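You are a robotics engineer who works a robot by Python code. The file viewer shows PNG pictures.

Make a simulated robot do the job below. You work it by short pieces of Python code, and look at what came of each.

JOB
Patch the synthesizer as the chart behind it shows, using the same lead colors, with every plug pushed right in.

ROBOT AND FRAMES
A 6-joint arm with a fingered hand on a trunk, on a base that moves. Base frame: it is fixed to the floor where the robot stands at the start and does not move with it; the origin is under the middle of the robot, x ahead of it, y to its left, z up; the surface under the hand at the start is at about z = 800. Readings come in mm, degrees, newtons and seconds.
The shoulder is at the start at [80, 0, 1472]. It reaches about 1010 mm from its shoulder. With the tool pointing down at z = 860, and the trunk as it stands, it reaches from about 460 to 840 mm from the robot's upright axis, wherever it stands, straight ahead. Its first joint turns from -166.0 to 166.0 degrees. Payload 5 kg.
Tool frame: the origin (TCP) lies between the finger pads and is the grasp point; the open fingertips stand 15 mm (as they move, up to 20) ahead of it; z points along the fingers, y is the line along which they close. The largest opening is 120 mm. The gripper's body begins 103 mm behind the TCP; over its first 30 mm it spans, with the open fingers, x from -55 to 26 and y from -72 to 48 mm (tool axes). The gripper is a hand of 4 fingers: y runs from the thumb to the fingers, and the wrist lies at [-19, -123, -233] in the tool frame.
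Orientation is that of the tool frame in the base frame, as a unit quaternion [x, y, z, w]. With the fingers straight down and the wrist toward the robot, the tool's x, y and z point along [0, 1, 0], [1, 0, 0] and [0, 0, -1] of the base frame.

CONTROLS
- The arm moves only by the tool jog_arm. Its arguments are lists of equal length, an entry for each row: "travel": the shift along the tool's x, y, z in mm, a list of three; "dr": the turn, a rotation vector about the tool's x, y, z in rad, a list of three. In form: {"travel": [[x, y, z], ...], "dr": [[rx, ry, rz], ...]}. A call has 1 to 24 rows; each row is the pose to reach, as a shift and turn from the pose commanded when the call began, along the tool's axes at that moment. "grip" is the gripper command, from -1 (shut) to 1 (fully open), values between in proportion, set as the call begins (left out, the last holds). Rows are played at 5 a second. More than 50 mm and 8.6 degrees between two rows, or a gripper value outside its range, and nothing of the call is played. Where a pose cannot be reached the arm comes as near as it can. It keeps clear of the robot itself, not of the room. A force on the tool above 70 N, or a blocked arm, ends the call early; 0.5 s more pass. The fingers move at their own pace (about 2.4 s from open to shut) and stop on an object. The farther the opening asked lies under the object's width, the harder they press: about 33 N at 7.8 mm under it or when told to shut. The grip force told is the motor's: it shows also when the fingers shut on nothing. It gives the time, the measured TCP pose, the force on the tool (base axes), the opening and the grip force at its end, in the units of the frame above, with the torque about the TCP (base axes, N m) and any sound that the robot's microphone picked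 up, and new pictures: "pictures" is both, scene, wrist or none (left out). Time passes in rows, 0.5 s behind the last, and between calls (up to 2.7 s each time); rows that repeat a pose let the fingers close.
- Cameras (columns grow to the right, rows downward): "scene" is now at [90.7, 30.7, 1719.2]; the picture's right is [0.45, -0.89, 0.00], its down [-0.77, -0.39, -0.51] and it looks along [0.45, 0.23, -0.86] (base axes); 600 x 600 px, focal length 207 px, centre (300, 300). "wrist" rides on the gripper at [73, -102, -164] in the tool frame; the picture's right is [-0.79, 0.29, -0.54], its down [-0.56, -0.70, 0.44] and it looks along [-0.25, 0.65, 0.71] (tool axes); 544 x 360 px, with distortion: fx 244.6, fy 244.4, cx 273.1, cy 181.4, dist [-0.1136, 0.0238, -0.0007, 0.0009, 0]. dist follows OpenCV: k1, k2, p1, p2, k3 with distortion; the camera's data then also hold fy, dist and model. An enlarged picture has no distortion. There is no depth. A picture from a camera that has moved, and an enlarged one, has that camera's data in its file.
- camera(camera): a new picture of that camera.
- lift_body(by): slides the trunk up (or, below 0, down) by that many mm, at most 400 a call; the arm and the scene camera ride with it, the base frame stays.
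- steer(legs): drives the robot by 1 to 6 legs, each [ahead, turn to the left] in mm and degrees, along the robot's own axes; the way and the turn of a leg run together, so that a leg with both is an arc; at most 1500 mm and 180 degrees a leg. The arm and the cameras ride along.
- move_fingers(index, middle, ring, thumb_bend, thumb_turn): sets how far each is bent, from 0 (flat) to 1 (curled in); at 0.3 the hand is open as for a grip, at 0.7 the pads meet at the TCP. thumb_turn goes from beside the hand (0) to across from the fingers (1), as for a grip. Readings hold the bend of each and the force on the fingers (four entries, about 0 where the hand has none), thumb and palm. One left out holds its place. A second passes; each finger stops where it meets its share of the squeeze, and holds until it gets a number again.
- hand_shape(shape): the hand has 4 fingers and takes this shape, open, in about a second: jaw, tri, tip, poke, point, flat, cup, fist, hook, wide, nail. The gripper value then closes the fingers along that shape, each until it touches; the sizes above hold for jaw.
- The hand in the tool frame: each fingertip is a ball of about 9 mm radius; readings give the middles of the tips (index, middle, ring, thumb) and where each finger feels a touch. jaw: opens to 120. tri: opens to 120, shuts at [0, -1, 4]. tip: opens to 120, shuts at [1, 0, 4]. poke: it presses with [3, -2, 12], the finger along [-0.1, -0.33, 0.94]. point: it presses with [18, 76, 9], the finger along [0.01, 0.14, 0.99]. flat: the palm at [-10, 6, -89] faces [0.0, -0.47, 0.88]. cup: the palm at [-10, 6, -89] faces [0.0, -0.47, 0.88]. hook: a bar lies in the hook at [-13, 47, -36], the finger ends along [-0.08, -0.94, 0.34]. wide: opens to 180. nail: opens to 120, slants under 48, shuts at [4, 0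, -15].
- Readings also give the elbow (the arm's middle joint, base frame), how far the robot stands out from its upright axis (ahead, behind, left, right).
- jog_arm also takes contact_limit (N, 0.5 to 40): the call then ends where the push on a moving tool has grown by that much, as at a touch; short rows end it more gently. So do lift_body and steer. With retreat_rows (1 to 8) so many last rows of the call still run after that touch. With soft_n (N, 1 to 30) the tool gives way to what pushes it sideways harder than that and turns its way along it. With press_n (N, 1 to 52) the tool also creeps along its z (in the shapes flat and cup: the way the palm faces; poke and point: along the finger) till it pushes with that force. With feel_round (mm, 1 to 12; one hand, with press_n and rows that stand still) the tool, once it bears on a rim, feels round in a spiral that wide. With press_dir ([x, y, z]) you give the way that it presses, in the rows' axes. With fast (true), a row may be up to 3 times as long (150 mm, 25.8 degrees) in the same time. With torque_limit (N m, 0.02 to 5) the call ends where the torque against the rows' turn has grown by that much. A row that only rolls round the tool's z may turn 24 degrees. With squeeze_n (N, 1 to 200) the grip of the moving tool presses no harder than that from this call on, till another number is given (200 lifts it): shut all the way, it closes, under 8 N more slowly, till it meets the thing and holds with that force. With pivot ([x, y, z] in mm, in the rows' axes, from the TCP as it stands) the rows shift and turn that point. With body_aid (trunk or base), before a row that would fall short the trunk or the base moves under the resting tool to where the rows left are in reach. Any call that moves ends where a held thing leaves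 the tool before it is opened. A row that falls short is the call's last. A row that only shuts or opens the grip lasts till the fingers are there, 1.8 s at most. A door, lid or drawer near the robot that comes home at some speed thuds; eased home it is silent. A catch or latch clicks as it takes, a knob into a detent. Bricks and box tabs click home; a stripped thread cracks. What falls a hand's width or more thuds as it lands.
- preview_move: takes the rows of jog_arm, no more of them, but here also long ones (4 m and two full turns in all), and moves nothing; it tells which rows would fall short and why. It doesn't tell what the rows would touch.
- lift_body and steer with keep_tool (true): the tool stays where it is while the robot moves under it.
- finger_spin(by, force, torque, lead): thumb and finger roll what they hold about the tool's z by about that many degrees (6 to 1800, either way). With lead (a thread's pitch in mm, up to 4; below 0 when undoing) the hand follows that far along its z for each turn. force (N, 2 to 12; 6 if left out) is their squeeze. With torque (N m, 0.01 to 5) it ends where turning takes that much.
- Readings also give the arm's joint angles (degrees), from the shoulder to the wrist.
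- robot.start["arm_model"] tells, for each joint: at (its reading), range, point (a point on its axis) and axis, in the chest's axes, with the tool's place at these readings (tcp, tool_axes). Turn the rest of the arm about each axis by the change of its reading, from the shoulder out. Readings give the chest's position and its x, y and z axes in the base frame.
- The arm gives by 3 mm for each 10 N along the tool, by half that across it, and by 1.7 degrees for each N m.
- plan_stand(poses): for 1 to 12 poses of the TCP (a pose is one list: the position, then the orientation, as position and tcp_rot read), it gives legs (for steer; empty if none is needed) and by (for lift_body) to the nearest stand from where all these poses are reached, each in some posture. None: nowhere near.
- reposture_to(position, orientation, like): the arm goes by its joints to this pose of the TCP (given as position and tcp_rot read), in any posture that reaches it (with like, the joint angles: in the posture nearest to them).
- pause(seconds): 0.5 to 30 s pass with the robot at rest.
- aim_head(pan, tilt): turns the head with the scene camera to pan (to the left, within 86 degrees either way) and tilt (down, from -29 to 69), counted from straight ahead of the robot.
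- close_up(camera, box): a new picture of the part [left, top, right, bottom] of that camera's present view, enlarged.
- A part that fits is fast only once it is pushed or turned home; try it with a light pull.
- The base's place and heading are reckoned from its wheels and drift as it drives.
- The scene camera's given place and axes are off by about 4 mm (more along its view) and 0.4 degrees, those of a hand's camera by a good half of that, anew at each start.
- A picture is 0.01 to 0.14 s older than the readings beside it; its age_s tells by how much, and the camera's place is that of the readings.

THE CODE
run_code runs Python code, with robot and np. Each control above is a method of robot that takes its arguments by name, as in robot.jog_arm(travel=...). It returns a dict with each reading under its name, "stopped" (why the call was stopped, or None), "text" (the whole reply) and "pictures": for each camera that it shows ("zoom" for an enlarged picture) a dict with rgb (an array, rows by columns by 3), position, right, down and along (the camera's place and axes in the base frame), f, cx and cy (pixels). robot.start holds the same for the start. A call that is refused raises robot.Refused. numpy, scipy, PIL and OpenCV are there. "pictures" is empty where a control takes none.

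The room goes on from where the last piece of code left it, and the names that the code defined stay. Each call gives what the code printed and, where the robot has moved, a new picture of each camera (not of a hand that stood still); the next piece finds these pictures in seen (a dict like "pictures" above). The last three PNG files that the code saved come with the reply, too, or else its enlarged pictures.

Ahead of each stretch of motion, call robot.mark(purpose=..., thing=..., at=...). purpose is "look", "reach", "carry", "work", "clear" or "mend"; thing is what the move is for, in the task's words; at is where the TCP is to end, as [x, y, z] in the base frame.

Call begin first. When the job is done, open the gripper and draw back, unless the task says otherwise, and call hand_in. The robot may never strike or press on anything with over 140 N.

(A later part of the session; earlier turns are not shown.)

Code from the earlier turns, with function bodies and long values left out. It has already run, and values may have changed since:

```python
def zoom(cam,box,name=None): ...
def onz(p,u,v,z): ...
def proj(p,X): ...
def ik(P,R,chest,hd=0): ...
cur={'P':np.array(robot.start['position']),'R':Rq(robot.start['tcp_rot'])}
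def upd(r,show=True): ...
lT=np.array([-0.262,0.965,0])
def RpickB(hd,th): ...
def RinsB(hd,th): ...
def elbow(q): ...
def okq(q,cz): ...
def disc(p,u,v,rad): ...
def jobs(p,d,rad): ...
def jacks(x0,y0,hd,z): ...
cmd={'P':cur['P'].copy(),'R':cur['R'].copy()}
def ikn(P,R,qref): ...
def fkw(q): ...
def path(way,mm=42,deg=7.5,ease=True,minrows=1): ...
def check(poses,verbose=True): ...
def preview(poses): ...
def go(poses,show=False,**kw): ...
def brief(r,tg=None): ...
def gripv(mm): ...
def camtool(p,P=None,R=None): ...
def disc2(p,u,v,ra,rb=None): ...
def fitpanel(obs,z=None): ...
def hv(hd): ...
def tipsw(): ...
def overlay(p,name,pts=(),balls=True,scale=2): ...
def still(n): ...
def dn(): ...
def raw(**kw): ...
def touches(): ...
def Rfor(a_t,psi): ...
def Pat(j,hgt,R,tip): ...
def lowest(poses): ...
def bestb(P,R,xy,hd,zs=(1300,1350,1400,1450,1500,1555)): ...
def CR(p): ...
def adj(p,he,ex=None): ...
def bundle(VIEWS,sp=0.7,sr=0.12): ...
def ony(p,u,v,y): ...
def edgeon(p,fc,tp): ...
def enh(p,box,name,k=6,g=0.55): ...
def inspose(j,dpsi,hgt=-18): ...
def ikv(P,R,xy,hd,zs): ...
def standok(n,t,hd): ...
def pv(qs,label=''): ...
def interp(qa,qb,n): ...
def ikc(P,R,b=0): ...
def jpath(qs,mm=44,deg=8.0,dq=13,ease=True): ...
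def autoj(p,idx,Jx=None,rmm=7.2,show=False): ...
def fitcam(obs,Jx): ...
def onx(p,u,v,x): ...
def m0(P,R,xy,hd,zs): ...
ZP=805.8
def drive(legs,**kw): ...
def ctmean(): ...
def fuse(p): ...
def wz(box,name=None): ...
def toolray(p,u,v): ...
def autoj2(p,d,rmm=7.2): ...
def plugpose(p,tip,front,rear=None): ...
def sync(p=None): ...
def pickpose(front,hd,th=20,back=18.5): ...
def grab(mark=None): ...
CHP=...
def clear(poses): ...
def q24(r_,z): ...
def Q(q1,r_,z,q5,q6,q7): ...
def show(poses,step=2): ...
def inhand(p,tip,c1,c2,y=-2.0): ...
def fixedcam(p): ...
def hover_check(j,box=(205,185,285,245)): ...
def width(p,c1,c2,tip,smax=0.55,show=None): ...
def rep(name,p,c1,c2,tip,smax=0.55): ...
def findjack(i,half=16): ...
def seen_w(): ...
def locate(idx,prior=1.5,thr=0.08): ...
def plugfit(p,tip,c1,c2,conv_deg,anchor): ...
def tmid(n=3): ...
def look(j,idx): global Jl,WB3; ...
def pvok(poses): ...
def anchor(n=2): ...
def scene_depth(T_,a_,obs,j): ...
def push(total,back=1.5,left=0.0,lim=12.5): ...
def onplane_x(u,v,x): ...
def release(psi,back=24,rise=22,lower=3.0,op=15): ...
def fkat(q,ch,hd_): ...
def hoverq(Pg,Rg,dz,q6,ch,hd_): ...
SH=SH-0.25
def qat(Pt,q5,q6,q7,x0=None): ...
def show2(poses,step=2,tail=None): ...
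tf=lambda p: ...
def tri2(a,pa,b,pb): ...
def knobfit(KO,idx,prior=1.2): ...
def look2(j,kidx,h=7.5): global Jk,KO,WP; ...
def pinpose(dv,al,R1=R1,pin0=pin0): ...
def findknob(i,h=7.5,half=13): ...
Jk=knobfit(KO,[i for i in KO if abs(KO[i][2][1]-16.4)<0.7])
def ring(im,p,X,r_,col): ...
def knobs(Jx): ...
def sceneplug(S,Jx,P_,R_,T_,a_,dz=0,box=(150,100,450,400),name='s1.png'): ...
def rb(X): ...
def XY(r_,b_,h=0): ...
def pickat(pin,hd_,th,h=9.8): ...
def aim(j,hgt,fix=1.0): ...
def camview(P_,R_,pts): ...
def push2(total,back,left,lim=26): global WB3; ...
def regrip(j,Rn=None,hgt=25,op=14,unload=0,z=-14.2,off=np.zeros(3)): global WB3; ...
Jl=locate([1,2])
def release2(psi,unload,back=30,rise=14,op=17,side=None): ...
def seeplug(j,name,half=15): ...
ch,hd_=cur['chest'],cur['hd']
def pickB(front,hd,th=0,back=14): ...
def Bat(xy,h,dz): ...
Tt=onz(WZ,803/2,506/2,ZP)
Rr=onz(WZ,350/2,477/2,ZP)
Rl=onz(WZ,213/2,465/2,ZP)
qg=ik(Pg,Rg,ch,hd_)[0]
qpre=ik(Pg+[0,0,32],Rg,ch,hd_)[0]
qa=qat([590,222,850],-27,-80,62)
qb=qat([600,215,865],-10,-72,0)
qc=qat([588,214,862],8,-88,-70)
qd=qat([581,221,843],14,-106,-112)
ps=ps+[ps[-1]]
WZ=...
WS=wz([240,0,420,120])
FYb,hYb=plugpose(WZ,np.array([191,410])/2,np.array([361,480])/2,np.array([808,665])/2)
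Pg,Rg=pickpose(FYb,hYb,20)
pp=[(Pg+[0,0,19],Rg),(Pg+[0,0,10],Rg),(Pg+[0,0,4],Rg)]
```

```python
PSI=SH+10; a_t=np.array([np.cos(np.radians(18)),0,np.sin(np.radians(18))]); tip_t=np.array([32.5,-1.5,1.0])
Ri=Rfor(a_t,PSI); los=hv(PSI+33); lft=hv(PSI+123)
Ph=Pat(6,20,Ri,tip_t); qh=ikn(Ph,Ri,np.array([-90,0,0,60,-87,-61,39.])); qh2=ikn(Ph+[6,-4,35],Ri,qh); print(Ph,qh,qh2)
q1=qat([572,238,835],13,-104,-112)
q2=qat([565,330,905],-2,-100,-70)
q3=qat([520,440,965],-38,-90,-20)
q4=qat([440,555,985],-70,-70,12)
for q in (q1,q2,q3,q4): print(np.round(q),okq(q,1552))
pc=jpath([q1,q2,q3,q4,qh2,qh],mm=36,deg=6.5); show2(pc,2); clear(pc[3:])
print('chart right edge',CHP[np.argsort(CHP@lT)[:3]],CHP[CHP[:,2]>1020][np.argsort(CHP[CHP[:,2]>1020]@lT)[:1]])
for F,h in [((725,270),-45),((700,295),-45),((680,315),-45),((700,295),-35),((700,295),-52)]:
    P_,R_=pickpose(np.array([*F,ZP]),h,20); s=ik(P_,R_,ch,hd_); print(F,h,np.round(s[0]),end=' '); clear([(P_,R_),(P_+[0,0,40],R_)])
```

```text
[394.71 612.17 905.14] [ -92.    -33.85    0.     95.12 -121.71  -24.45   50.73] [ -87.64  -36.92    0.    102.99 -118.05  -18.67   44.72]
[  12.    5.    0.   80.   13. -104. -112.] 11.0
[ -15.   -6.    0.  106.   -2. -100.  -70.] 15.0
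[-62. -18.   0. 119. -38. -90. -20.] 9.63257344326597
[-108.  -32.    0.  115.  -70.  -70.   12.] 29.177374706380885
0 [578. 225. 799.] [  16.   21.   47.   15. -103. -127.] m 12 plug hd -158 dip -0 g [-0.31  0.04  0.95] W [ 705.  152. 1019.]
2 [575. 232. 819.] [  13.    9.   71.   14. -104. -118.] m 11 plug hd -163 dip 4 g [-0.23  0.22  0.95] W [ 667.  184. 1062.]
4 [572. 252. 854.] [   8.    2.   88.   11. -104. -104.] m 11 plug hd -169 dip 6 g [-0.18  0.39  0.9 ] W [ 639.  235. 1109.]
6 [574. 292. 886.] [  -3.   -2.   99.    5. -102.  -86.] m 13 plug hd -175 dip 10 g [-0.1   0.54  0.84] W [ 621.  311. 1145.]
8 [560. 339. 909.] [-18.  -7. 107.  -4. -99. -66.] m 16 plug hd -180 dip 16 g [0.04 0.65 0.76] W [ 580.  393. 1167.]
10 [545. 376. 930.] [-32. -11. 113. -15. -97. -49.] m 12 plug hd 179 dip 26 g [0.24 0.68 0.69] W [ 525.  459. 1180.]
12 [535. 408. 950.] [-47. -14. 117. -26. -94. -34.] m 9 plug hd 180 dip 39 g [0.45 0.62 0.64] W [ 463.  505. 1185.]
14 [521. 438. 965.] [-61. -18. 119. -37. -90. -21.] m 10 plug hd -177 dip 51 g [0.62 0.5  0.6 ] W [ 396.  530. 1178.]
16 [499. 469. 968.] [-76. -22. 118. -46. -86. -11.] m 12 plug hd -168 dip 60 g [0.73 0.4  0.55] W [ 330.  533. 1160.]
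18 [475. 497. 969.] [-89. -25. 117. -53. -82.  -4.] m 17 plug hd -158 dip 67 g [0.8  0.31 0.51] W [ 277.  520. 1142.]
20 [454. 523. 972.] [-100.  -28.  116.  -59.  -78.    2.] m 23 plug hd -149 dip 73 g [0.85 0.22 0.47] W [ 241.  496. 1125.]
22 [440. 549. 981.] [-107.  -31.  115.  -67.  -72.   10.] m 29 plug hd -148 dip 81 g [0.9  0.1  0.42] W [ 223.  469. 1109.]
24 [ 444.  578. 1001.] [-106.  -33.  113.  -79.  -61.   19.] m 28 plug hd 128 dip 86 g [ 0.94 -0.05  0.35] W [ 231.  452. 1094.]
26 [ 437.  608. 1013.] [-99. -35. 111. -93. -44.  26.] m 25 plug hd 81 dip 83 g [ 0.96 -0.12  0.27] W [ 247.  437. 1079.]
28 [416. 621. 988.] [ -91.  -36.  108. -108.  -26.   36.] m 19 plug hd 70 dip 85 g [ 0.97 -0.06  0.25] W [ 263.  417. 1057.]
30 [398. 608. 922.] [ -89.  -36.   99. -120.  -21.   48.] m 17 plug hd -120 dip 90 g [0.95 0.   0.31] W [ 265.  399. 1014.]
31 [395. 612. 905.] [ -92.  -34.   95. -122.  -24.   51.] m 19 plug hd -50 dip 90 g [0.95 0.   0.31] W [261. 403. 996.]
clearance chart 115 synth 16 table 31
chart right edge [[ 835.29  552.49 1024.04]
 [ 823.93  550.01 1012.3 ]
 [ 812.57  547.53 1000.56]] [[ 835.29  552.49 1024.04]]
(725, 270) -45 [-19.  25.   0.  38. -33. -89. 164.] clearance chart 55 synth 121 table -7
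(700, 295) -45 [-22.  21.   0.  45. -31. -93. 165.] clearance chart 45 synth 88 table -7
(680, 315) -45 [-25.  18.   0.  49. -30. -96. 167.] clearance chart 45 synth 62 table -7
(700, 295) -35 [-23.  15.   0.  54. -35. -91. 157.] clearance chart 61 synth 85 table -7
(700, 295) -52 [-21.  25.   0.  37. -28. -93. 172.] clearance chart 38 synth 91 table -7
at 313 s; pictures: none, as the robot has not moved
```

```python
PSI=SH+4; Ri=Rfor(a_t,PSI); los=hv(PSI+33); lft=hv(PSI+123)
Ph=Pat(6,20,Ri,tip_t); qh=ikn(Ph,Ri,np.array([-90,0,0,60,-87,-61,39.])); qh2=ikn(Ph+[6,-6,30],Ri,qh); print(Ph,qh,qh2)
q1=qat([572,238,835],13,-104,-112)
q2=qat([565,330,905],-6,-98,-66)
q3=qat([530,440,968],-44,-80,-10)
q4=qat([455,550,982],-80,-54,24)
for q in (q1,q2,q3,q4): print(np.round(q),okq(q,1552))
pc=jpath([q1,q2,q3,q4,qh2,qh],mm=36,deg=6.5); show2(pc,2); clear(pc[3:]); pvok(pc)
for P_,R_ in pc[6::2]: print(np.round(P_+R_@tip_t),end=' ')
```

```text
[395.25 611.37 905.14] [-104.2   -32.03    0.     94.52 -101.6   -38.99   37.36] [-101.18  -35.08    0.    101.47  -98.47  -35.63   31.79]
[  12.    5.    0.   80.   13. -104. -112.] 11.0
[-17.  -7.   0. 106.  -6. -98. -66.] 16.179952506223138
[-64. -23.   0. 120. -44. -80. -10.] 7.301936413413773
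[-100.  -37.    0.  113.  -80.  -54.   24.] 25.479133384440367
0 [578. 225. 800.] [  16.   21.   47.   15. -103. -127.] m 12 plug hd -159 dip -0 g [-0.31  0.04  0.95] W [ 706.  152. 1019.]
2 [576. 231. 820.] [  13.    9.   72.   14. -104. -118.] m 11 plug hd -163 dip 4 g [-0.23  0.22  0.95] W [ 667.  185. 1064.]
4 [571. 252. 854.] [   7.    2.   88.   10. -103. -103.] m 12 plug hd -169 dip 6 g [-0.18  0.39  0.9 ] W [ 638.  237. 1108.]
6 [574. 286. 881.] [  -3.   -2.   98.    3. -101.  -86.] m 14 plug hd -175 dip 9 g [-0.1   0.55  0.83] W [ 621.  310. 1140.]
8 [567. 326. 903.] [-16.  -6. 106.  -5. -98. -68.] m 17 plug hd -179 dip 16 g [0.05 0.66 0.75] W [ 586.  384. 1160.]
10 [551. 360. 920.] [-29. -11. 112. -15. -95. -50.] m 11 plug hd 178 dip 26 g [0.24 0.68 0.69] W [ 531.  444. 1170.]
12 [542. 390. 939.] [-42. -15. 116. -25. -90. -35.] m 8 plug hd 177 dip 39 g [0.45 0.6  0.66] W [ 472.  483. 1176.]
14 [536. 418. 957.] [-55. -20. 119. -35. -85. -21.] m 6 plug hd 175 dip 52 g [0.62 0.45 0.64] W [ 413.  503. 1174.]
16 [528. 445. 970.] [-67. -24. 120. -46. -79.  -8.] m 8 plug hd 174 dip 63 g [0.74 0.29 0.61] W [ 357.  506. 1161.]
18 [512. 470. 974.] [-78. -29. 119. -55. -73.   3.] m 11 plug hd 174 dip 71 g [0.81 0.16 0.56] W [ 308.  491. 1140.]
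20 [493. 495. 976.] [-88. -33. 117. -63. -67.  11.] m 17 plug hd 172 dip 77 g [0.86 0.06 0.51] W [ 274.  466. 1120.]
22 [473. 521. 978.] [-96. -36. 116. -71. -61.  18.] m 22 plug hd 164 dip 81 g [ 0.89 -0.01  0.46] W [ 254.  440. 1101.]
24 [453. 554. 982.] [-100.  -37.  113.  -81.  -53.   25.] m 26 plug hd 140 dip 83 g [ 0.92 -0.08  0.4 ] W [ 247.  423. 1083.]
26 [427. 590. 972.] [-101.  -37.  108.  -91.  -42.   28.] m 26 plug hd 124 dip 86 g [ 0.94 -0.07  0.33] W [ 247.  417. 1059.]
28 [399. 607. 922.] [-102.  -34.   99. -100.  -36.   34.] m 26 plug hd -69 dip 90 g [0.95 0.01 0.31] W [ 245.  412. 1014.]
29 [395. 611. 905.] [-104.  -32.   95. -102.  -39.   37.] m 27 plug hd -23 dip 90 g [0.95 0.   0.31] W [240. 417. 996.]
clearance chart 113 synth 16 table 32
every row is in reach
[541. 287. 885.] [535. 331. 902.] [520. 367. 913.] [514. 398. 925.] [512. 426. 937.] [507. 452. 945.] [494. 475. 947.] [477. 498. 948.] [459. 523. 949.] [441. 555. 952.] [417. 588. 941.] [391. 602. 891.]
at 313 s; pictures: scene, wrist
```

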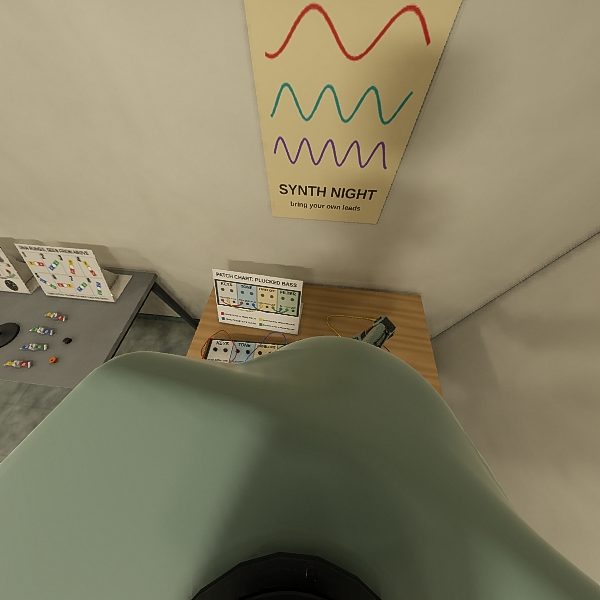

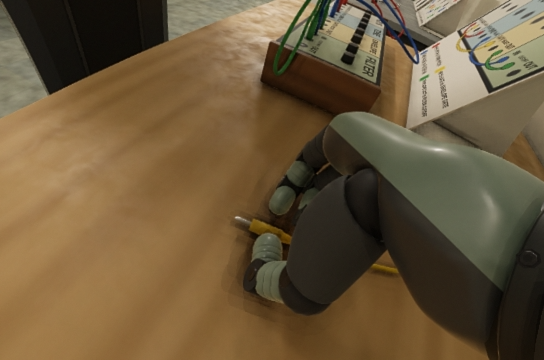

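```python
r=grab()
robot.mark(purpose='carry',thing='yellow lead, first plug to ENVELOPE gate',at=[float(v) for v in Pat(6,0,Ri,tip_t)])
tt=cur['r']['touch']
if tt[0] is not None and tt[3] is not None and 3<cur['r']['opening']<8:
    P1=cmd['P'].copy(); R1=cmd['R'].copy()
    r=go([(P1+[0,0,k],R1) for k in (0,2,8,15)],grip=-1,squeeze_n=20)
WB3=wz([228,200,296,246]); enh(WB3,[0,0,544,358],'e1.png',2,0.5)
```

```text
clock: 314.1; position: [576.3, 225.6, 794.0]; force: [-0.6, -0.1, 0.5]; mean force: [0.02, -0.23, -0.1]; wrist_torque: [-0.03, 0.0, 0.0]; opening: 22.1; gripper_force: 0.0; finger forces: [0.5, 0.1, 0.1, 0.0, 1.2, 0.0]; fingertips: [[4.5, 19.9, -15.1], [-10.2, -4.3, -55.4], [-33.3, -8.7, -65.4], [2.7, -20.0, -17.2]]; touch: [[-1.3, 14.8, -6.8], -, -, [-2.2, -16.0, -7.0]]; joint angles: [15.8, 23.9, 0.0, 39.2, 15.4, -101.5, -128.1]; joints allow a turn about the tool's z of: [250.0, -10.0]
touch [array([574.01, 240.64, 799.95]), None, None, array([586.4 , 212.43, 799.86])]
clock: 316.0; position: [576.6, 225.6, 793.6]; force: [-0.4, -0.7, 2.3]; mean force: [0.48, -0.56, 2.89]; wrist_torque: [0.0, -0.02, 0.0]; opening: 3.2; gripper_force: 6.1; finger forces: [4.9, 0.0, 0.0, 0.0, 6.2, 0.1]; fingertips: [[5.9, 8.6, -14.8], [-11.2, -4.5, -64.0], [-33.0, -7.5, -73.2], [2.5, -14.0, -17.3]]; touch: [[5.1, 1.8, -12.6], -, -, [3.4, -7.0, -11.9]]; joint angles: [15.7, 24.0, 0.0, 38.9, 15.4, -101.3, -128.1]; joints allow a turn about the tool's z of: [250.0, -10.0]
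touch [array([575.41, 227.07, 807.18]), None, None, array([579.98, 219.42, 805.95])]
clock: 317.3; position: [574.4, 225.8, 807.9]; force: [0.4, -0.8, -0.4]; wrist_torque: [0.01, 0.02, -0.04]; opening: 1.7; gripper_force: 9.4; finger forces: [7.6, 0.0, 0.1, 0.1, 7.5, 0.0]; fingertips: [[5.8, 7.9, -14.2], [-11.2, -3.1, -67.4], [-33.4, -6.6, -75.4], [2.5, -14.0, -17.3]]; touch: [[3.4, 0.7, -9.0], -, -, [3.8, -7.0, -9.6]]; joint angles: [15.8, 21.6, 0.0, 45.8, 15.7, -105.5, -126.9]; joints allow a turn about the tool's z of: [270.0, -20.0]
  err [-2.2  0.2 -0.7] [0. 0. 0.] chest z 1552.5
at 317 s; pictures: scene, wrist, e1.png
```

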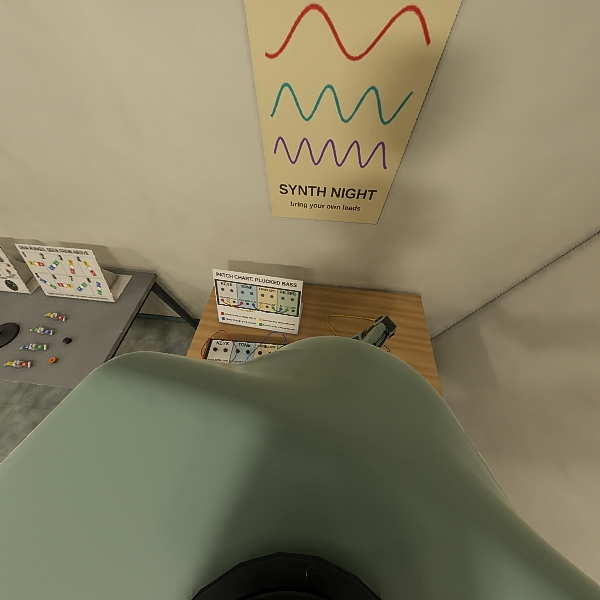

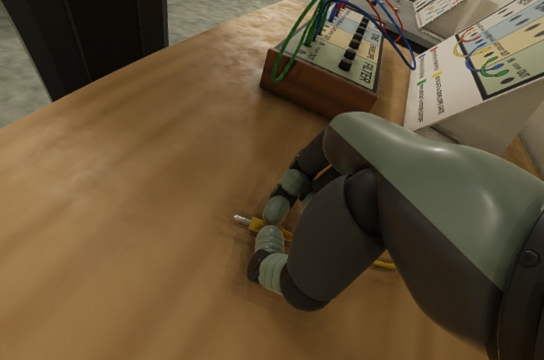

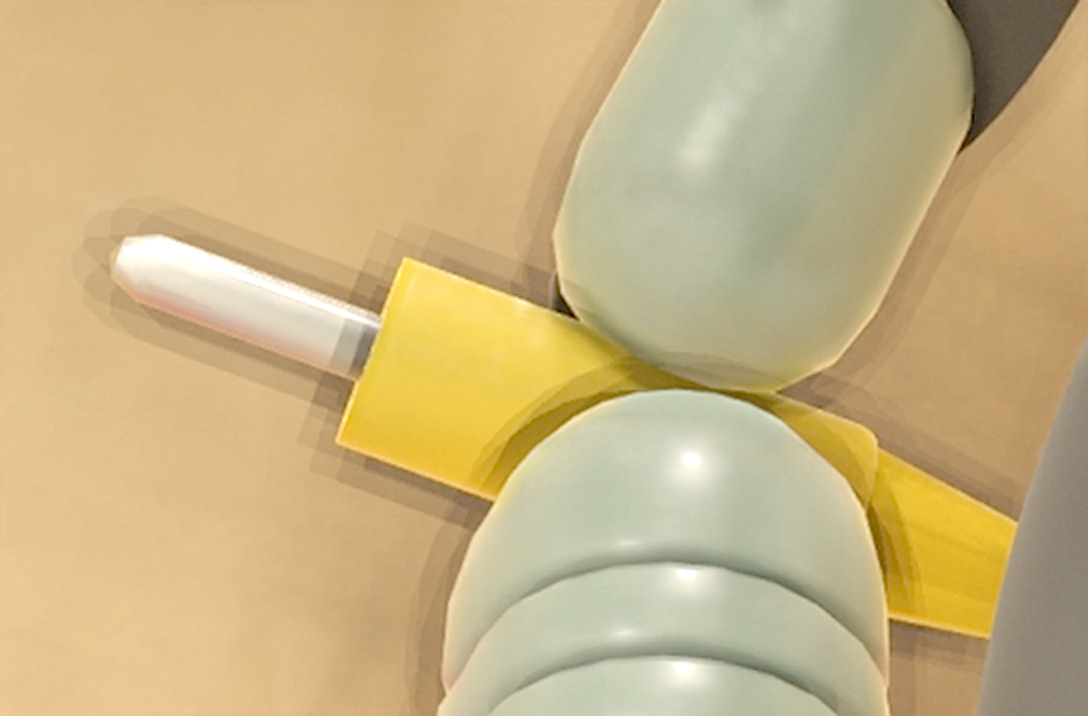

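```python
pc=jpath([q1,q2,q3,q4,qh2,qh],mm=36,deg=6.5); pc=pc+[pc[-1]]; print(len(pc))
if pvok(pc[:22]):
    r=go(pc[:22])
    if not r['stopped'] and min(cur['r']['finger forces'][0],cur['r']['finger forces'][4])>4 and pvok(pc[22:]):
        r=go(pc[22:]); look(6,[2,4,7])
```

```text
31
every row is in reach
clock: 322.9; position: [480.9, 508.1, 977.1]; force: [-1.2, -0.2, -1.0]; wrist_torque: [0.0, -0.02, -0.01]; opening: 0.0; gripper_force: 9.1; finger forces: [9.2, 0.0, 0.0, 0.0, 8.3, 0.0]; fingertips: [[5.8, 7.9, -14.2], [-12.0, -1.6, -70.1], [-32.6, -5.2, -78.2], [2.9, -13.8, -16.3]]; touch: [[4.3, 1.2, -8.5], -, -, [4.0, -7.3, -8.6]]; joint angles: [-92.3, -34.4, 0.0, 117.1, -67.0, -64.2, 14.5]; joints allow a turn about the tool's z of: [90.0, -110.0]
  err [-2.24  0.19  0.04] [ 0.3   0.4  -0.47] chest z 1552.5
every row is in reach
clock: 325.2; position: [393.1, 610.7, 908.4]; force: [-0.2, -0.6, -0.7]; wrist_torque: [0.0, 0.01, -0.01]; opening: 0.5; gripper_force: 9.2; finger forces: [9.9, 0.0, 0.0, 0.0, 8.9, 0.0]; fingertips: [[5.2, 7.6, -13.8], [-12.0, -1.6, -70.1], [-32.6, -5.2, -78.2], [2.6, -12.7, -17.2]]; touch: [[3.2, 2.4, -9.2], -, -, [2.0, -6.0, -11.0]]; joint angles: [-103.2, -32.3, 0.0, 95.3, -101.7, -37.9, 37.1]; joints allow a turn about the tool's z of: [120.0, -10.0]
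  err [-2.31 -0.54  3.26] [0.1  0.24 0.09] chest z 1552.5
  jack 2 score 0.87 off (left,vert) [ 1.74 -0.12]
  jack 4 score 0.56 off (left,vert) [1.96 0.06]
  jack 7 score 0.46 off (left,vert) [ 1.24 -0.13]
  fit [-2.99 -0.23  0.41 -0.08 -0.04 -0.18] cost 5.4 res [ 1.02 -0.55 -1.51  1.05  0.1  -0.17]
tip-J [ 1.35  0.55 22.23] depth 1.2 left -0.8 tip expected at px [117.11 225.72]
at 325 s; pictures: scene, wrist, e1.png
```

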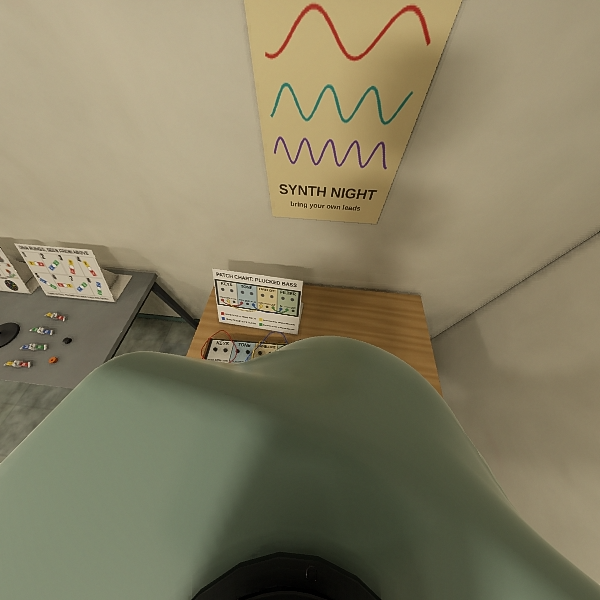

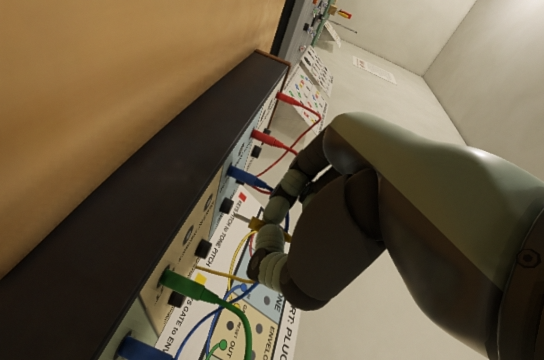

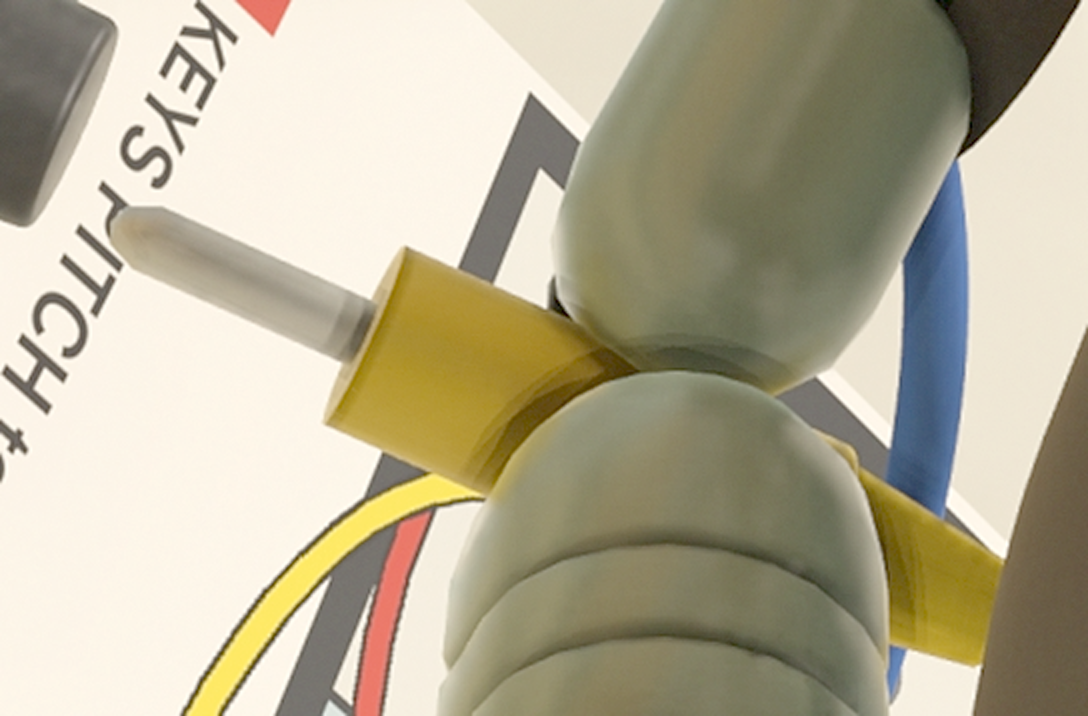

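```python
enh(WB3,[130,105,250,235],'e1.png',7,0.5)
SZ=zoom('scene',[220,290,400,380]); enh(SZ,[0,100,600,500],'e2.png',2,0.7)
seeplug(8,'e3.png',12)
```

```text
8 [171.68 281.85]
at 325 s; pictures: e1.png, e2.png, e3.png
```

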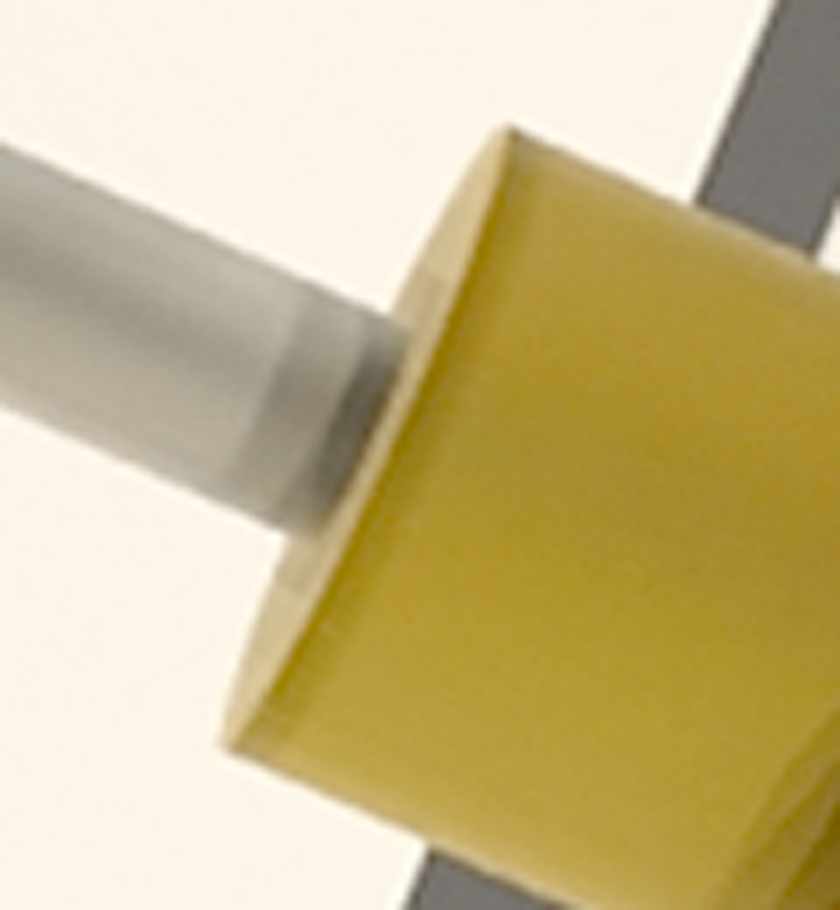

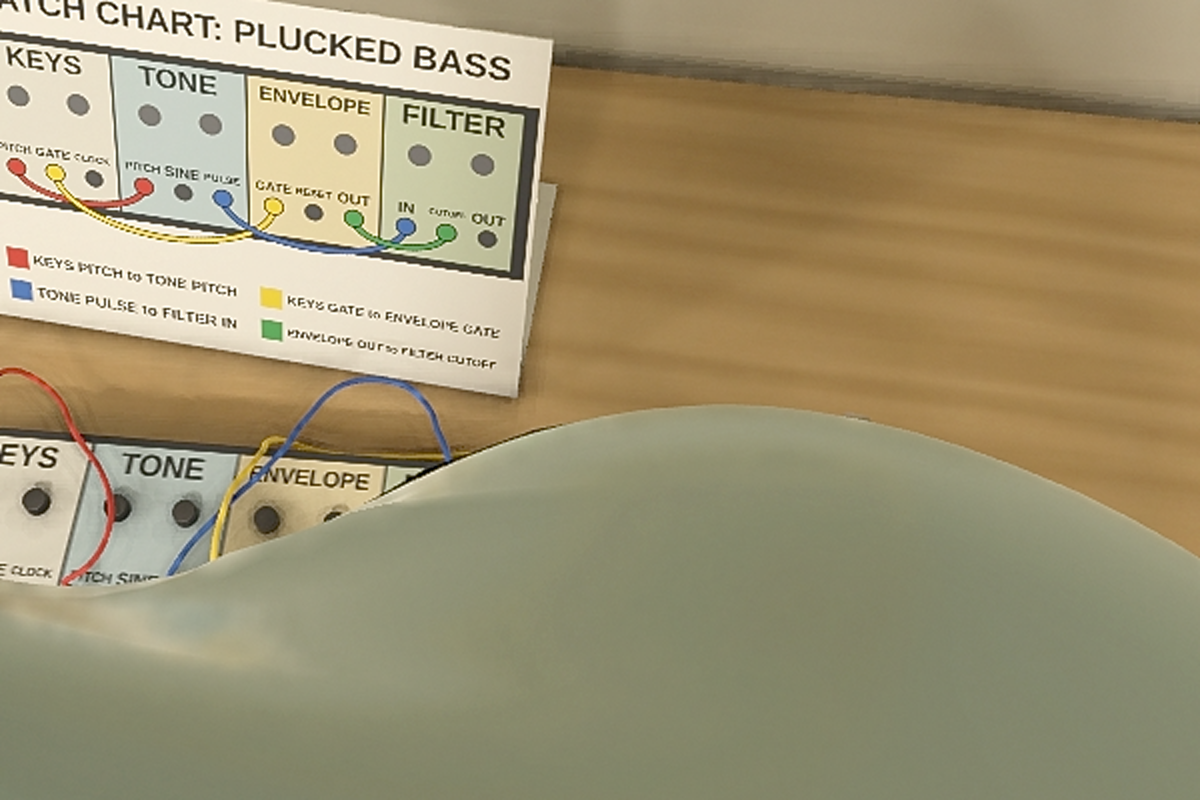

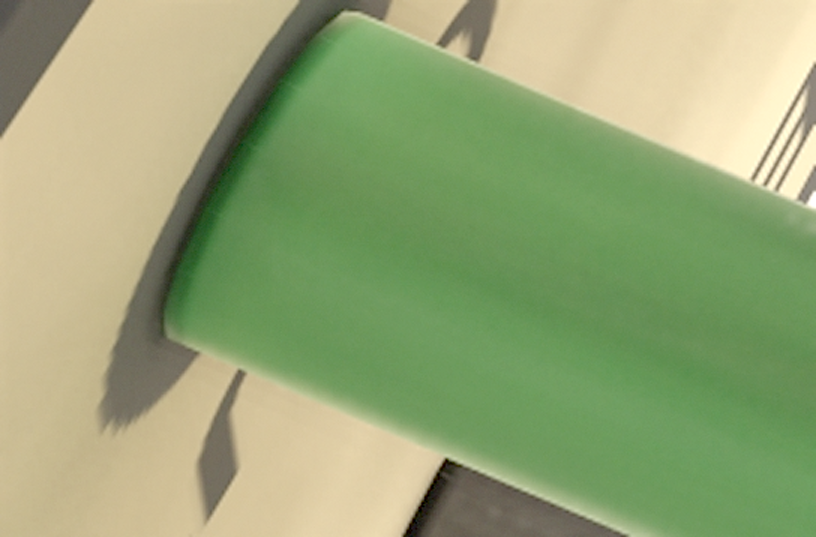

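```python
T_,a_=plugfit(WB3,np.array([110,228])/2,np.array([406,247])/2,np.array([325,423])/2,-6.3,anchor(1))
T2,a2=plugfit(WB3,np.array([110,228])/2,np.array([406,247])/2,np.array([325,423])/2,-6.3,anchor(2))
tip_t=0.5*(T_+T2); a_t=a_/np.linalg.norm(a_); J=Jl.copy()
print('world axis',WB3['TR']@a_t, 'err',WB3['TP']-cmd['P'])
for fx in (1,0.7,0.5):
    Pn,Rn=aim(6,2.7,fx); print(fx,Pn,'cam',Pn+Rn@np.array([73,-102,-164.]),np.round(ikn(Pn,Rn,cur['q']))); clear([(Pn,Rn)])
```

```text
touch mid [  2.6  -1.8 -10.1] spacing 8.6 out 2.0
a [ 0.97 -0.06  0.22] theta 12.7 tip [33.39 -3.37 -1.6 ] front [19.79 -2.52 -4.66] tip len 14.0 pinch behind front 18.0 miss 0.4
touch mid [ 3.38 -2.42 -9.32] spacing 8.5 out 2.1
a [ 0.97 -0.06  0.22] theta 12.7 tip [33.34 -3.25 -1.39] front [19.73 -2.39 -4.46] tip len 14.0 pinch behind front 17.0 miss 1.2
world axis [-0.07 -0.09 -0.99] err [-1.19 -0.03  2.51]
1 [393.73 610.51 886.77] cam [267.46 452.5  845.31] [-109.  -29.    0.   83. -113.  -49.   51.]
clearance chart 201 synth -3 table 14
0.7 [394.37 611.37 886.48] cam [267.35 452.34 851.78] [-107.  -29.    0.   85. -111.  -46.   49.]
clearance chart 201 synth -3 table 21
0.5 [394.8  611.94 886.26] cam [267.34 452.33 856.11] [-106.  -30.    0.   87. -110.  -44.   47.]
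clearance chart 201 synth -3 table 25
at 325 s; pictures: none, as the robot has not moved
```

```python
Jl=locate([1,2,4,6,7]); print(Jl[6]-J[6])
W2=wz([170,160,260,250]); enh(W2,[0,0,544,358],'e1.png',2,0.5)
```

```text
  jack 1 score 0.85 off (left,vert) [0.34 0.3 ]
  jack 2 score 0.88 off (left,vert) [0.2  0.15]
  jack 4 score 0.58 off (left,vert) [0.12 0.06]
  jack 6 score 0.58 off (left,vert) [ 0.03 -0.06]
  jack 7 score 0.50 off (left,vert) [-0.02 -0.01]
  fit [ 0.13 -0.3  -0.11  0.07  0.03  0.08] cost 1.9 res [-0.96  0.15  0.25 -0.22  0.23 -0.06  0.61  0.36 -0.5  -0.23]
[-0.1  -0.09  0.01]
at 325 s; pictures: e1.png
```

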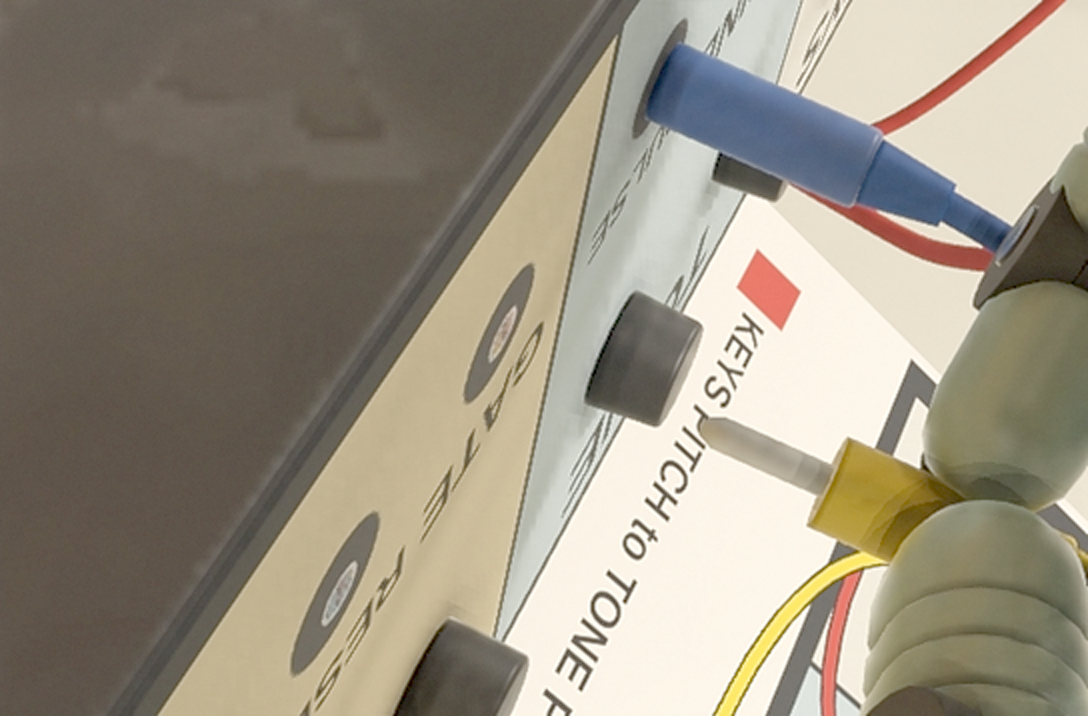

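```python
J=Jl.copy()
Pn,Rn=aim(6,2.7,0.6)
pp=path([(Pn,Rn)],mm=7,deg=2,minrows=3); r=go(pp+[pp[-1]])
look2(6,[1,2,3,4,5])
WB3=wz([228,200,296,246]); enh(WB3,[0,0,544,358],'e2.png',2,0.5); d=WB3['TP']+WB3['TR']@tip_t-J[6]; print(d,d@los,d@lft)
```

```text
clock: 326.7; position: [394.4, 611.7, 889.0]; force: [-1.0, 0.0, -0.7]; wrist_torque: [-0.02, -0.01, -0.03]; opening: 0.3; gripper_force: 8.8; finger forces: [8.4, 0.1, 0.0, 0.1, 7.8, 0.0]; fingertips: [[5.2, 7.6, -13.8], [-11.8, -2.1, -69.3], [-32.6, -5.2, -78.2], [2.6, -12.7, -17.2]]; touch: [[1.9, 2.2, -8.6], -, -, [2.1, -6.6, -10.7]]; joint angles: [-106.3, -29.6, 0.0, 86.9, -110.1, -44.3, 47.3]; joints allow a turn about the tool's z of: [90.0, -20.0]
  err [-0.09  0.14  2.62] [ 0.03  0.19 -0.2 ] chest z 1552.5
1 [-1.3  16.2  10.65]
2 [0.48 1.55 4.6 ]
3 [-0.05 14.1  10.65]
4 [-0.77 16.2  10.6 ]
5 [ 2.8  22.3  10.65]
knobfit [ 0.81  0.18 -0.05  0.37] [ 0.02 -0.01]
tip-J [0.04 0.12 2.15] depth 0.1 left 0.0 tip px [153.5 321.9]
[0.99 0.18 2.15] 0.7240805406986124 -0.702735894415118
at 327 s; pictures: scene, wrist, e1.png, e2.png
```

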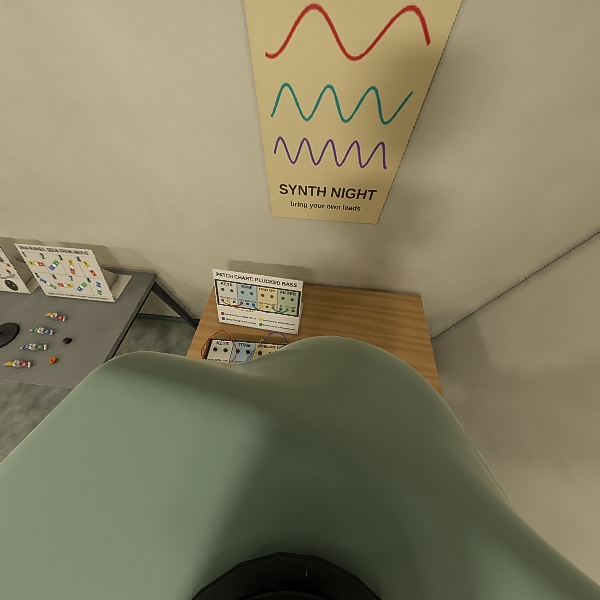

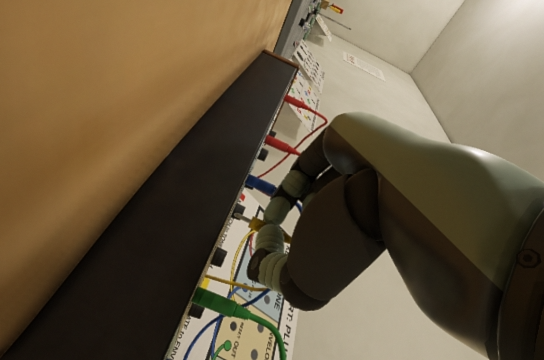

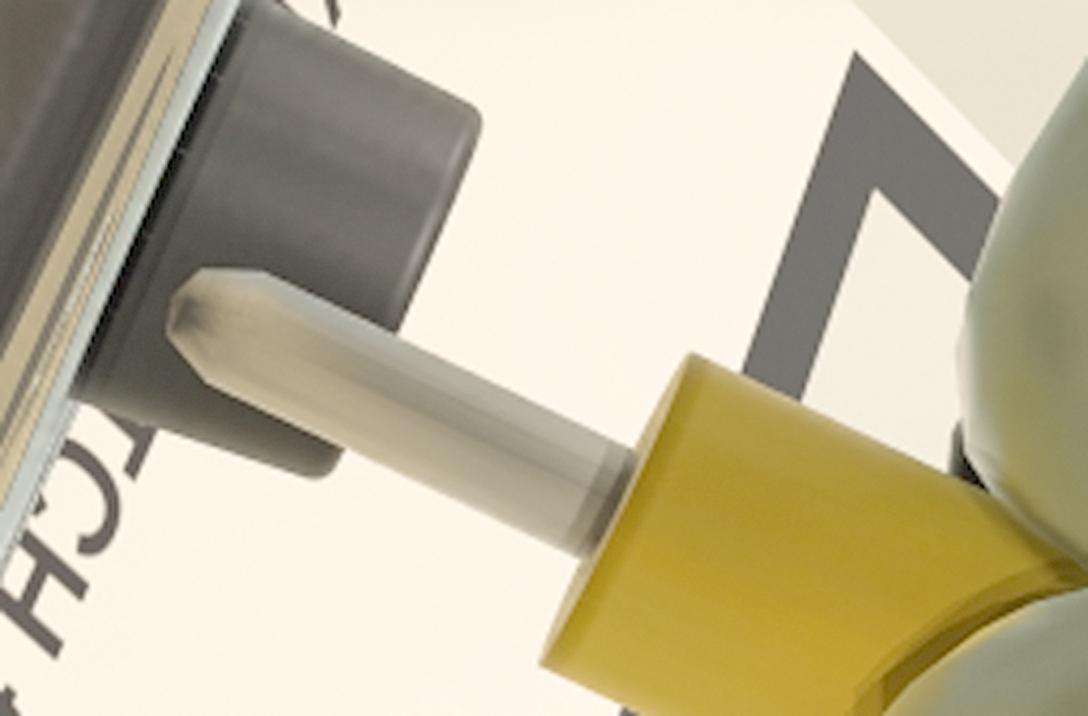

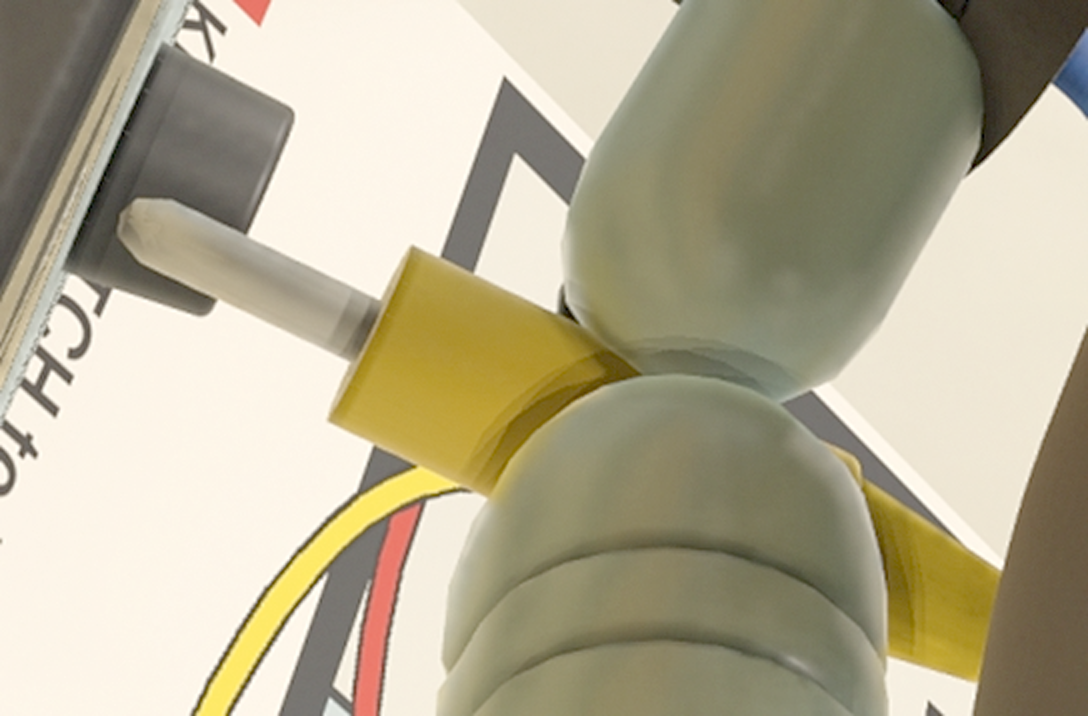

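```python
enh(WB3,[130,105,250,235],'e1.png',7,0.5)
for cv_ in (-4,-5):
  for n in (1,2,3):
    T_,a_=plugfit(WB3,np.array([119,223])/2,np.array([412,246])/2,np.array([329,420])/2,cv_,anchor(n)); X=WB3['TP']+WB3['TR']@T_
    print('   depth vs J %.1f, vs knob fit %.1f; left %.1f %.1f'%((X-J[6])@los,(X-Jk[6])@los,(X-J[6])@lft,(X-Jk[6])@lft))
```

```text
touch mid [ 2.   -2.2  -9.65] spacing 9.0 out 1.4
a [ 0.97 -0.03  0.25] theta 14.3 tip [32.92 -2.44 -0.89] front [19.48 -2.05 -4.32] tip len 13.9 pinch behind front 18.2 miss 0.8
   depth vs J 1.8, vs knob fit 1.2; left -0.4 0.4
touch mid [ 2.3  -2.   -9.88] spacing 8.8 out 1.8
a [ 0.97 -0.03  0.25] theta 14.3 tip [32.9  -2.39 -0.81] front [19.45 -2.   -4.24] tip len 13.9 pinch behind front 18.0 miss 0.6
   depth vs J 1.9, vs knob fit 1.3; left -0.4 0.4
touch mid [ 2.92 -2.35 -9.43] spacing 8.7 out 1.9
a [ 0.97 -0.03  0.25] theta 14.3 tip [32.87 -2.31 -0.68] front [19.41 -1.93 -4.11] tip len 13.9 pinch behind front 17.3 miss 1.0
   depth vs J 2.0, vs knob fit 1.4; left -0.4 0.4
touch mid [ 2.   -2.2  -9.65] spacing 9.0 out 1.4
a [ 0.97 -0.04  0.23] theta 13.4 tip [33.03 -2.71 -1.35] front [19.56 -2.2  -4.57] tip len 13.9 pinch behind front 18.3 miss 0.8
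   depth vs J 1.2, vs knob fit 0.6; left -0.3 0.4
touch mid [ 2.3  -2.   -9.88] spacing 8.8 out 1.8
a [ 0.97 -0.04  0.23] theta 13.4 tip [33.02 -2.68 -1.31] front [19.55 -2.18 -4.52] tip len 13.9 pinch behind front 18.0 miss 0.6
   depth vs J 1.3, vs knob fit 0.7; left -0.3 0.4
touch mid [ 2.92 -2.35 -9.43] spacing 8.7 out 1.9
a [ 0.97 -0.04  0.23] theta 13.4 tip [32.98 -2.58 -1.14] front [19.49 -2.08 -4.36] tip len 13.9 pinch behind front 17.3 miss 1.0
   depth vs J 1.5, vs knob fit 0.9; left -0.3 0.4
at 327 s; pictures: e1.png
```

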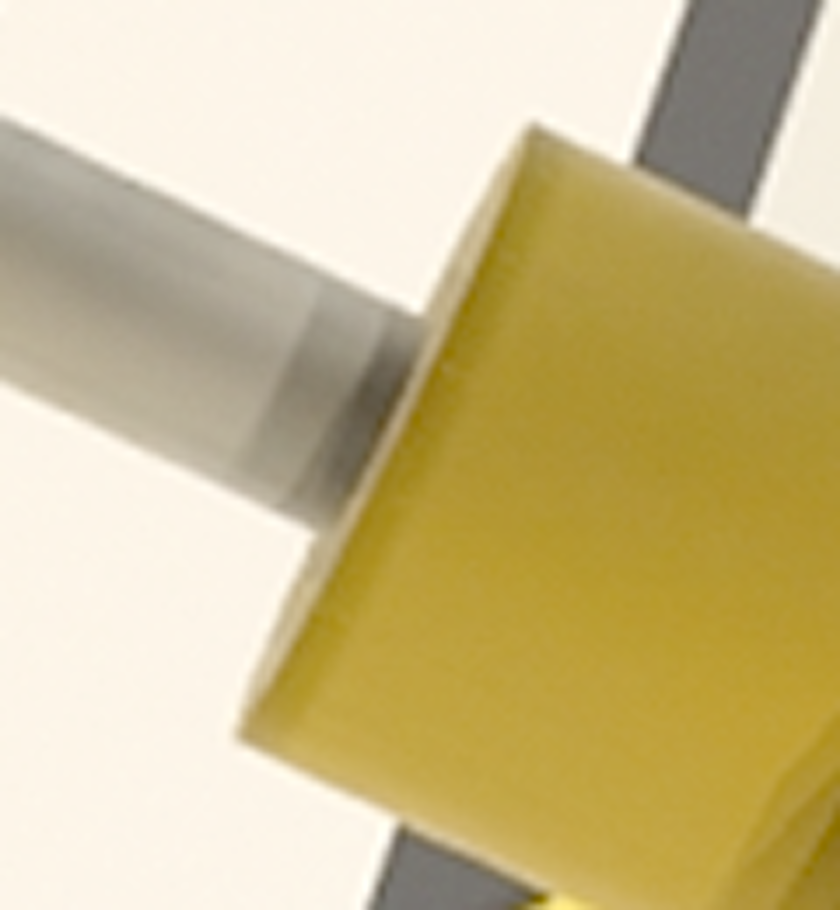

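```python
T_,a_=plugfit(WB3,np.array([119,223])/2,np.array([412,246])/2,np.array([329,420])/2,-3.3,anchor(2)); tip_t=T_; a_t=a_/np.linalg.norm(a_); print(WB3['TR']@a_t)
robot.mark(purpose='work',thing='yellow plug into ENVELOPE gate',at=[float(v) for v in cmd['P']-[0,0,16]])
P1=cmd['P']-los*1.9-lft*0.15; R1=cmd['R'].copy()
r=go([(P1-[0,0,k],R1) for k in (0,0.5,2.3,4.4,4.4)])
WB3=wz([228,200,296,246]); enh(WB3,[0,0,544,358],'e1.png',2,0.5)
```

```text
touch mid [ 2.3  -2.   -9.88] spacing 8.8 out 1.8
a [ 0.97 -0.02  0.26] theta 14.9 tip [32.83 -2.2  -0.5 ] front [19.4  -1.9  -4.07] tip len 13.9 pinch behind front 18.0 miss 0.6
[-0.01  0.01 -1.  ]
clock: 327.9; position: [393.6, 611.0, 884.2]; force: [-0.1, -0.5, 0.3]; wrist_torque: [-0.03, -0.05, -0.02]; opening: 0.0; gripper_force: 9.0; finger forces: [8.5, 0.1, 0.0, 0.0, 7.8, 0.0]; fingertips: [[5.2, 7.6, -13.8], [-11.8, -2.1, -69.3], [-32.6, -5.2, -78.2], [2.6, -12.7, -17.2]]; touch: [[2.3, 2.2, -8.4], -, -, [2.4, -7.0, -11.2]]; joint angles: [-106.8, -29.3, 0.0, 85.9, -110.4, -45.0, 48.1]; joints allow a turn about the tool's z of: [80.0, -20.0]
  err [0.09 1.07 2.22] [ 0.03  0.19 -0.2 ] chest z 1552.5
at 328 s; pictures: scene, wrist, e1.png
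```

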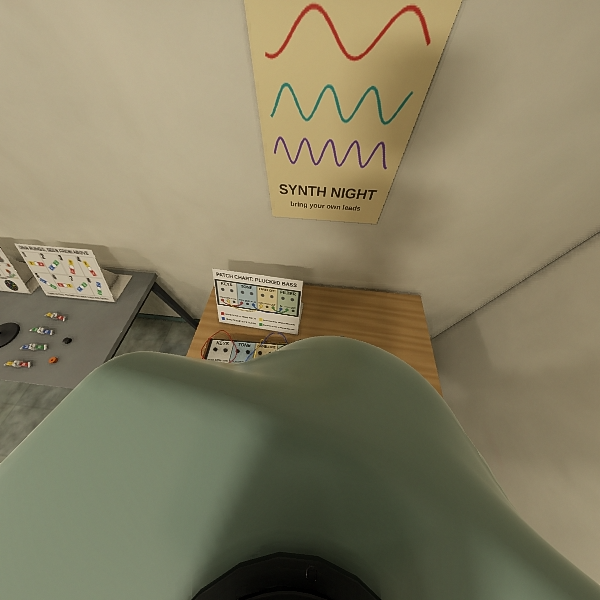

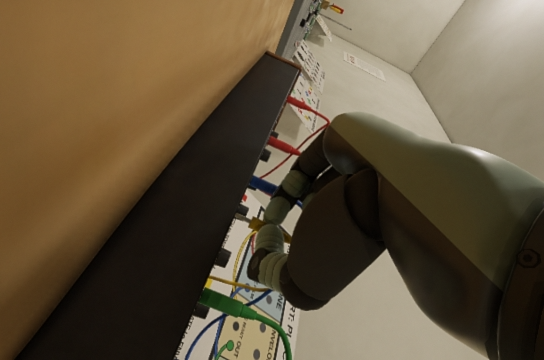

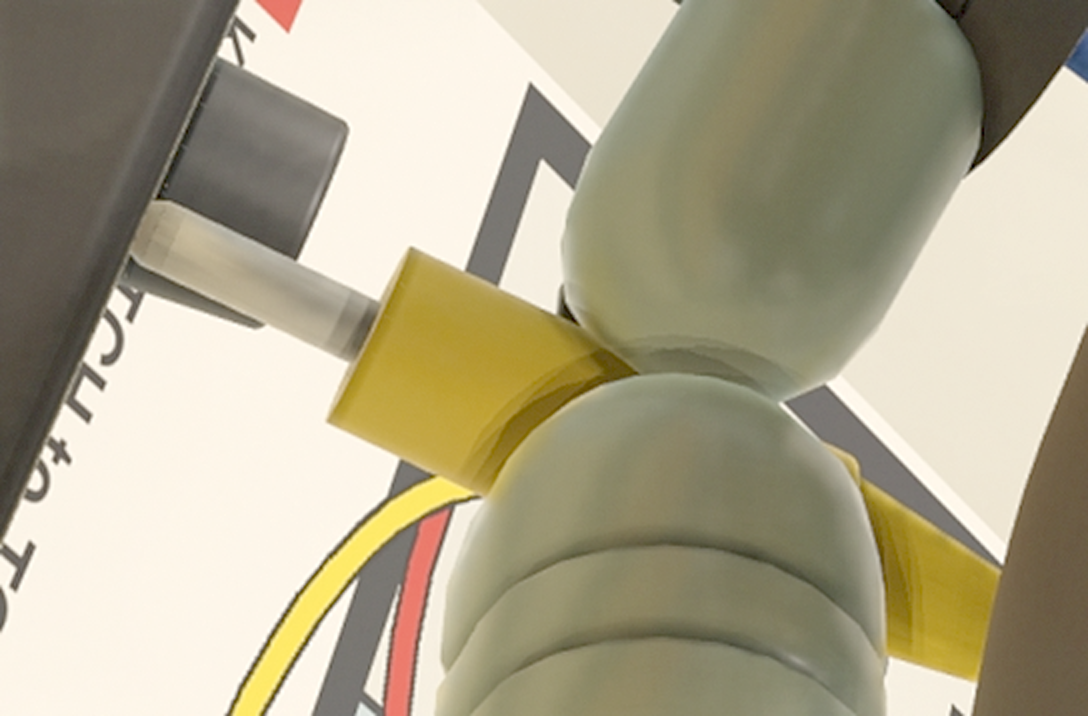

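```python
P1=cmd['P'].copy(); R1=cmd['R'].copy()
r=go([(P1-[0,0,k],R1) for k in (1.6,3.2,4.8,6.5,6.5)])
WB3=wz([228,200,296,246]); enh(WB3,[0,0,544,358],'e1.png',2,0.5)
```

```text
clock: 329.3; position: [394.0, 611.5, 879.0]; force: [-0.6, 1.0, 3.0]; wrist_torque: [0.06, 0.03, 0.0]; opening: 0.0; gripper_force: 19.8; finger forces: [17.7, 0.0, 0.1, 0.0, 16.6, 0.0]; fingertips: [[6.3, 8.4, -13.9], [-11.8, -2.1, -69.3], [-32.6, -5.2, -78.2], [2.6, -12.7, -17.2]]; touch: [[3.0, 2.1, -7.9], -, -, [2.6, -7.7, -9.1]]; joint angles: [-106.8, -28.8, 0.0, 84.5, -111.3, -45.3, 49.3]; joints allow a turn about the tool's z of: [80.0, -20.0]
  err [0.49 1.57 3.52] [ 0.03  0.19 -0.2 ] chest z 1552.5
at 329 s; pictures: scene, wrist, e1.png
```

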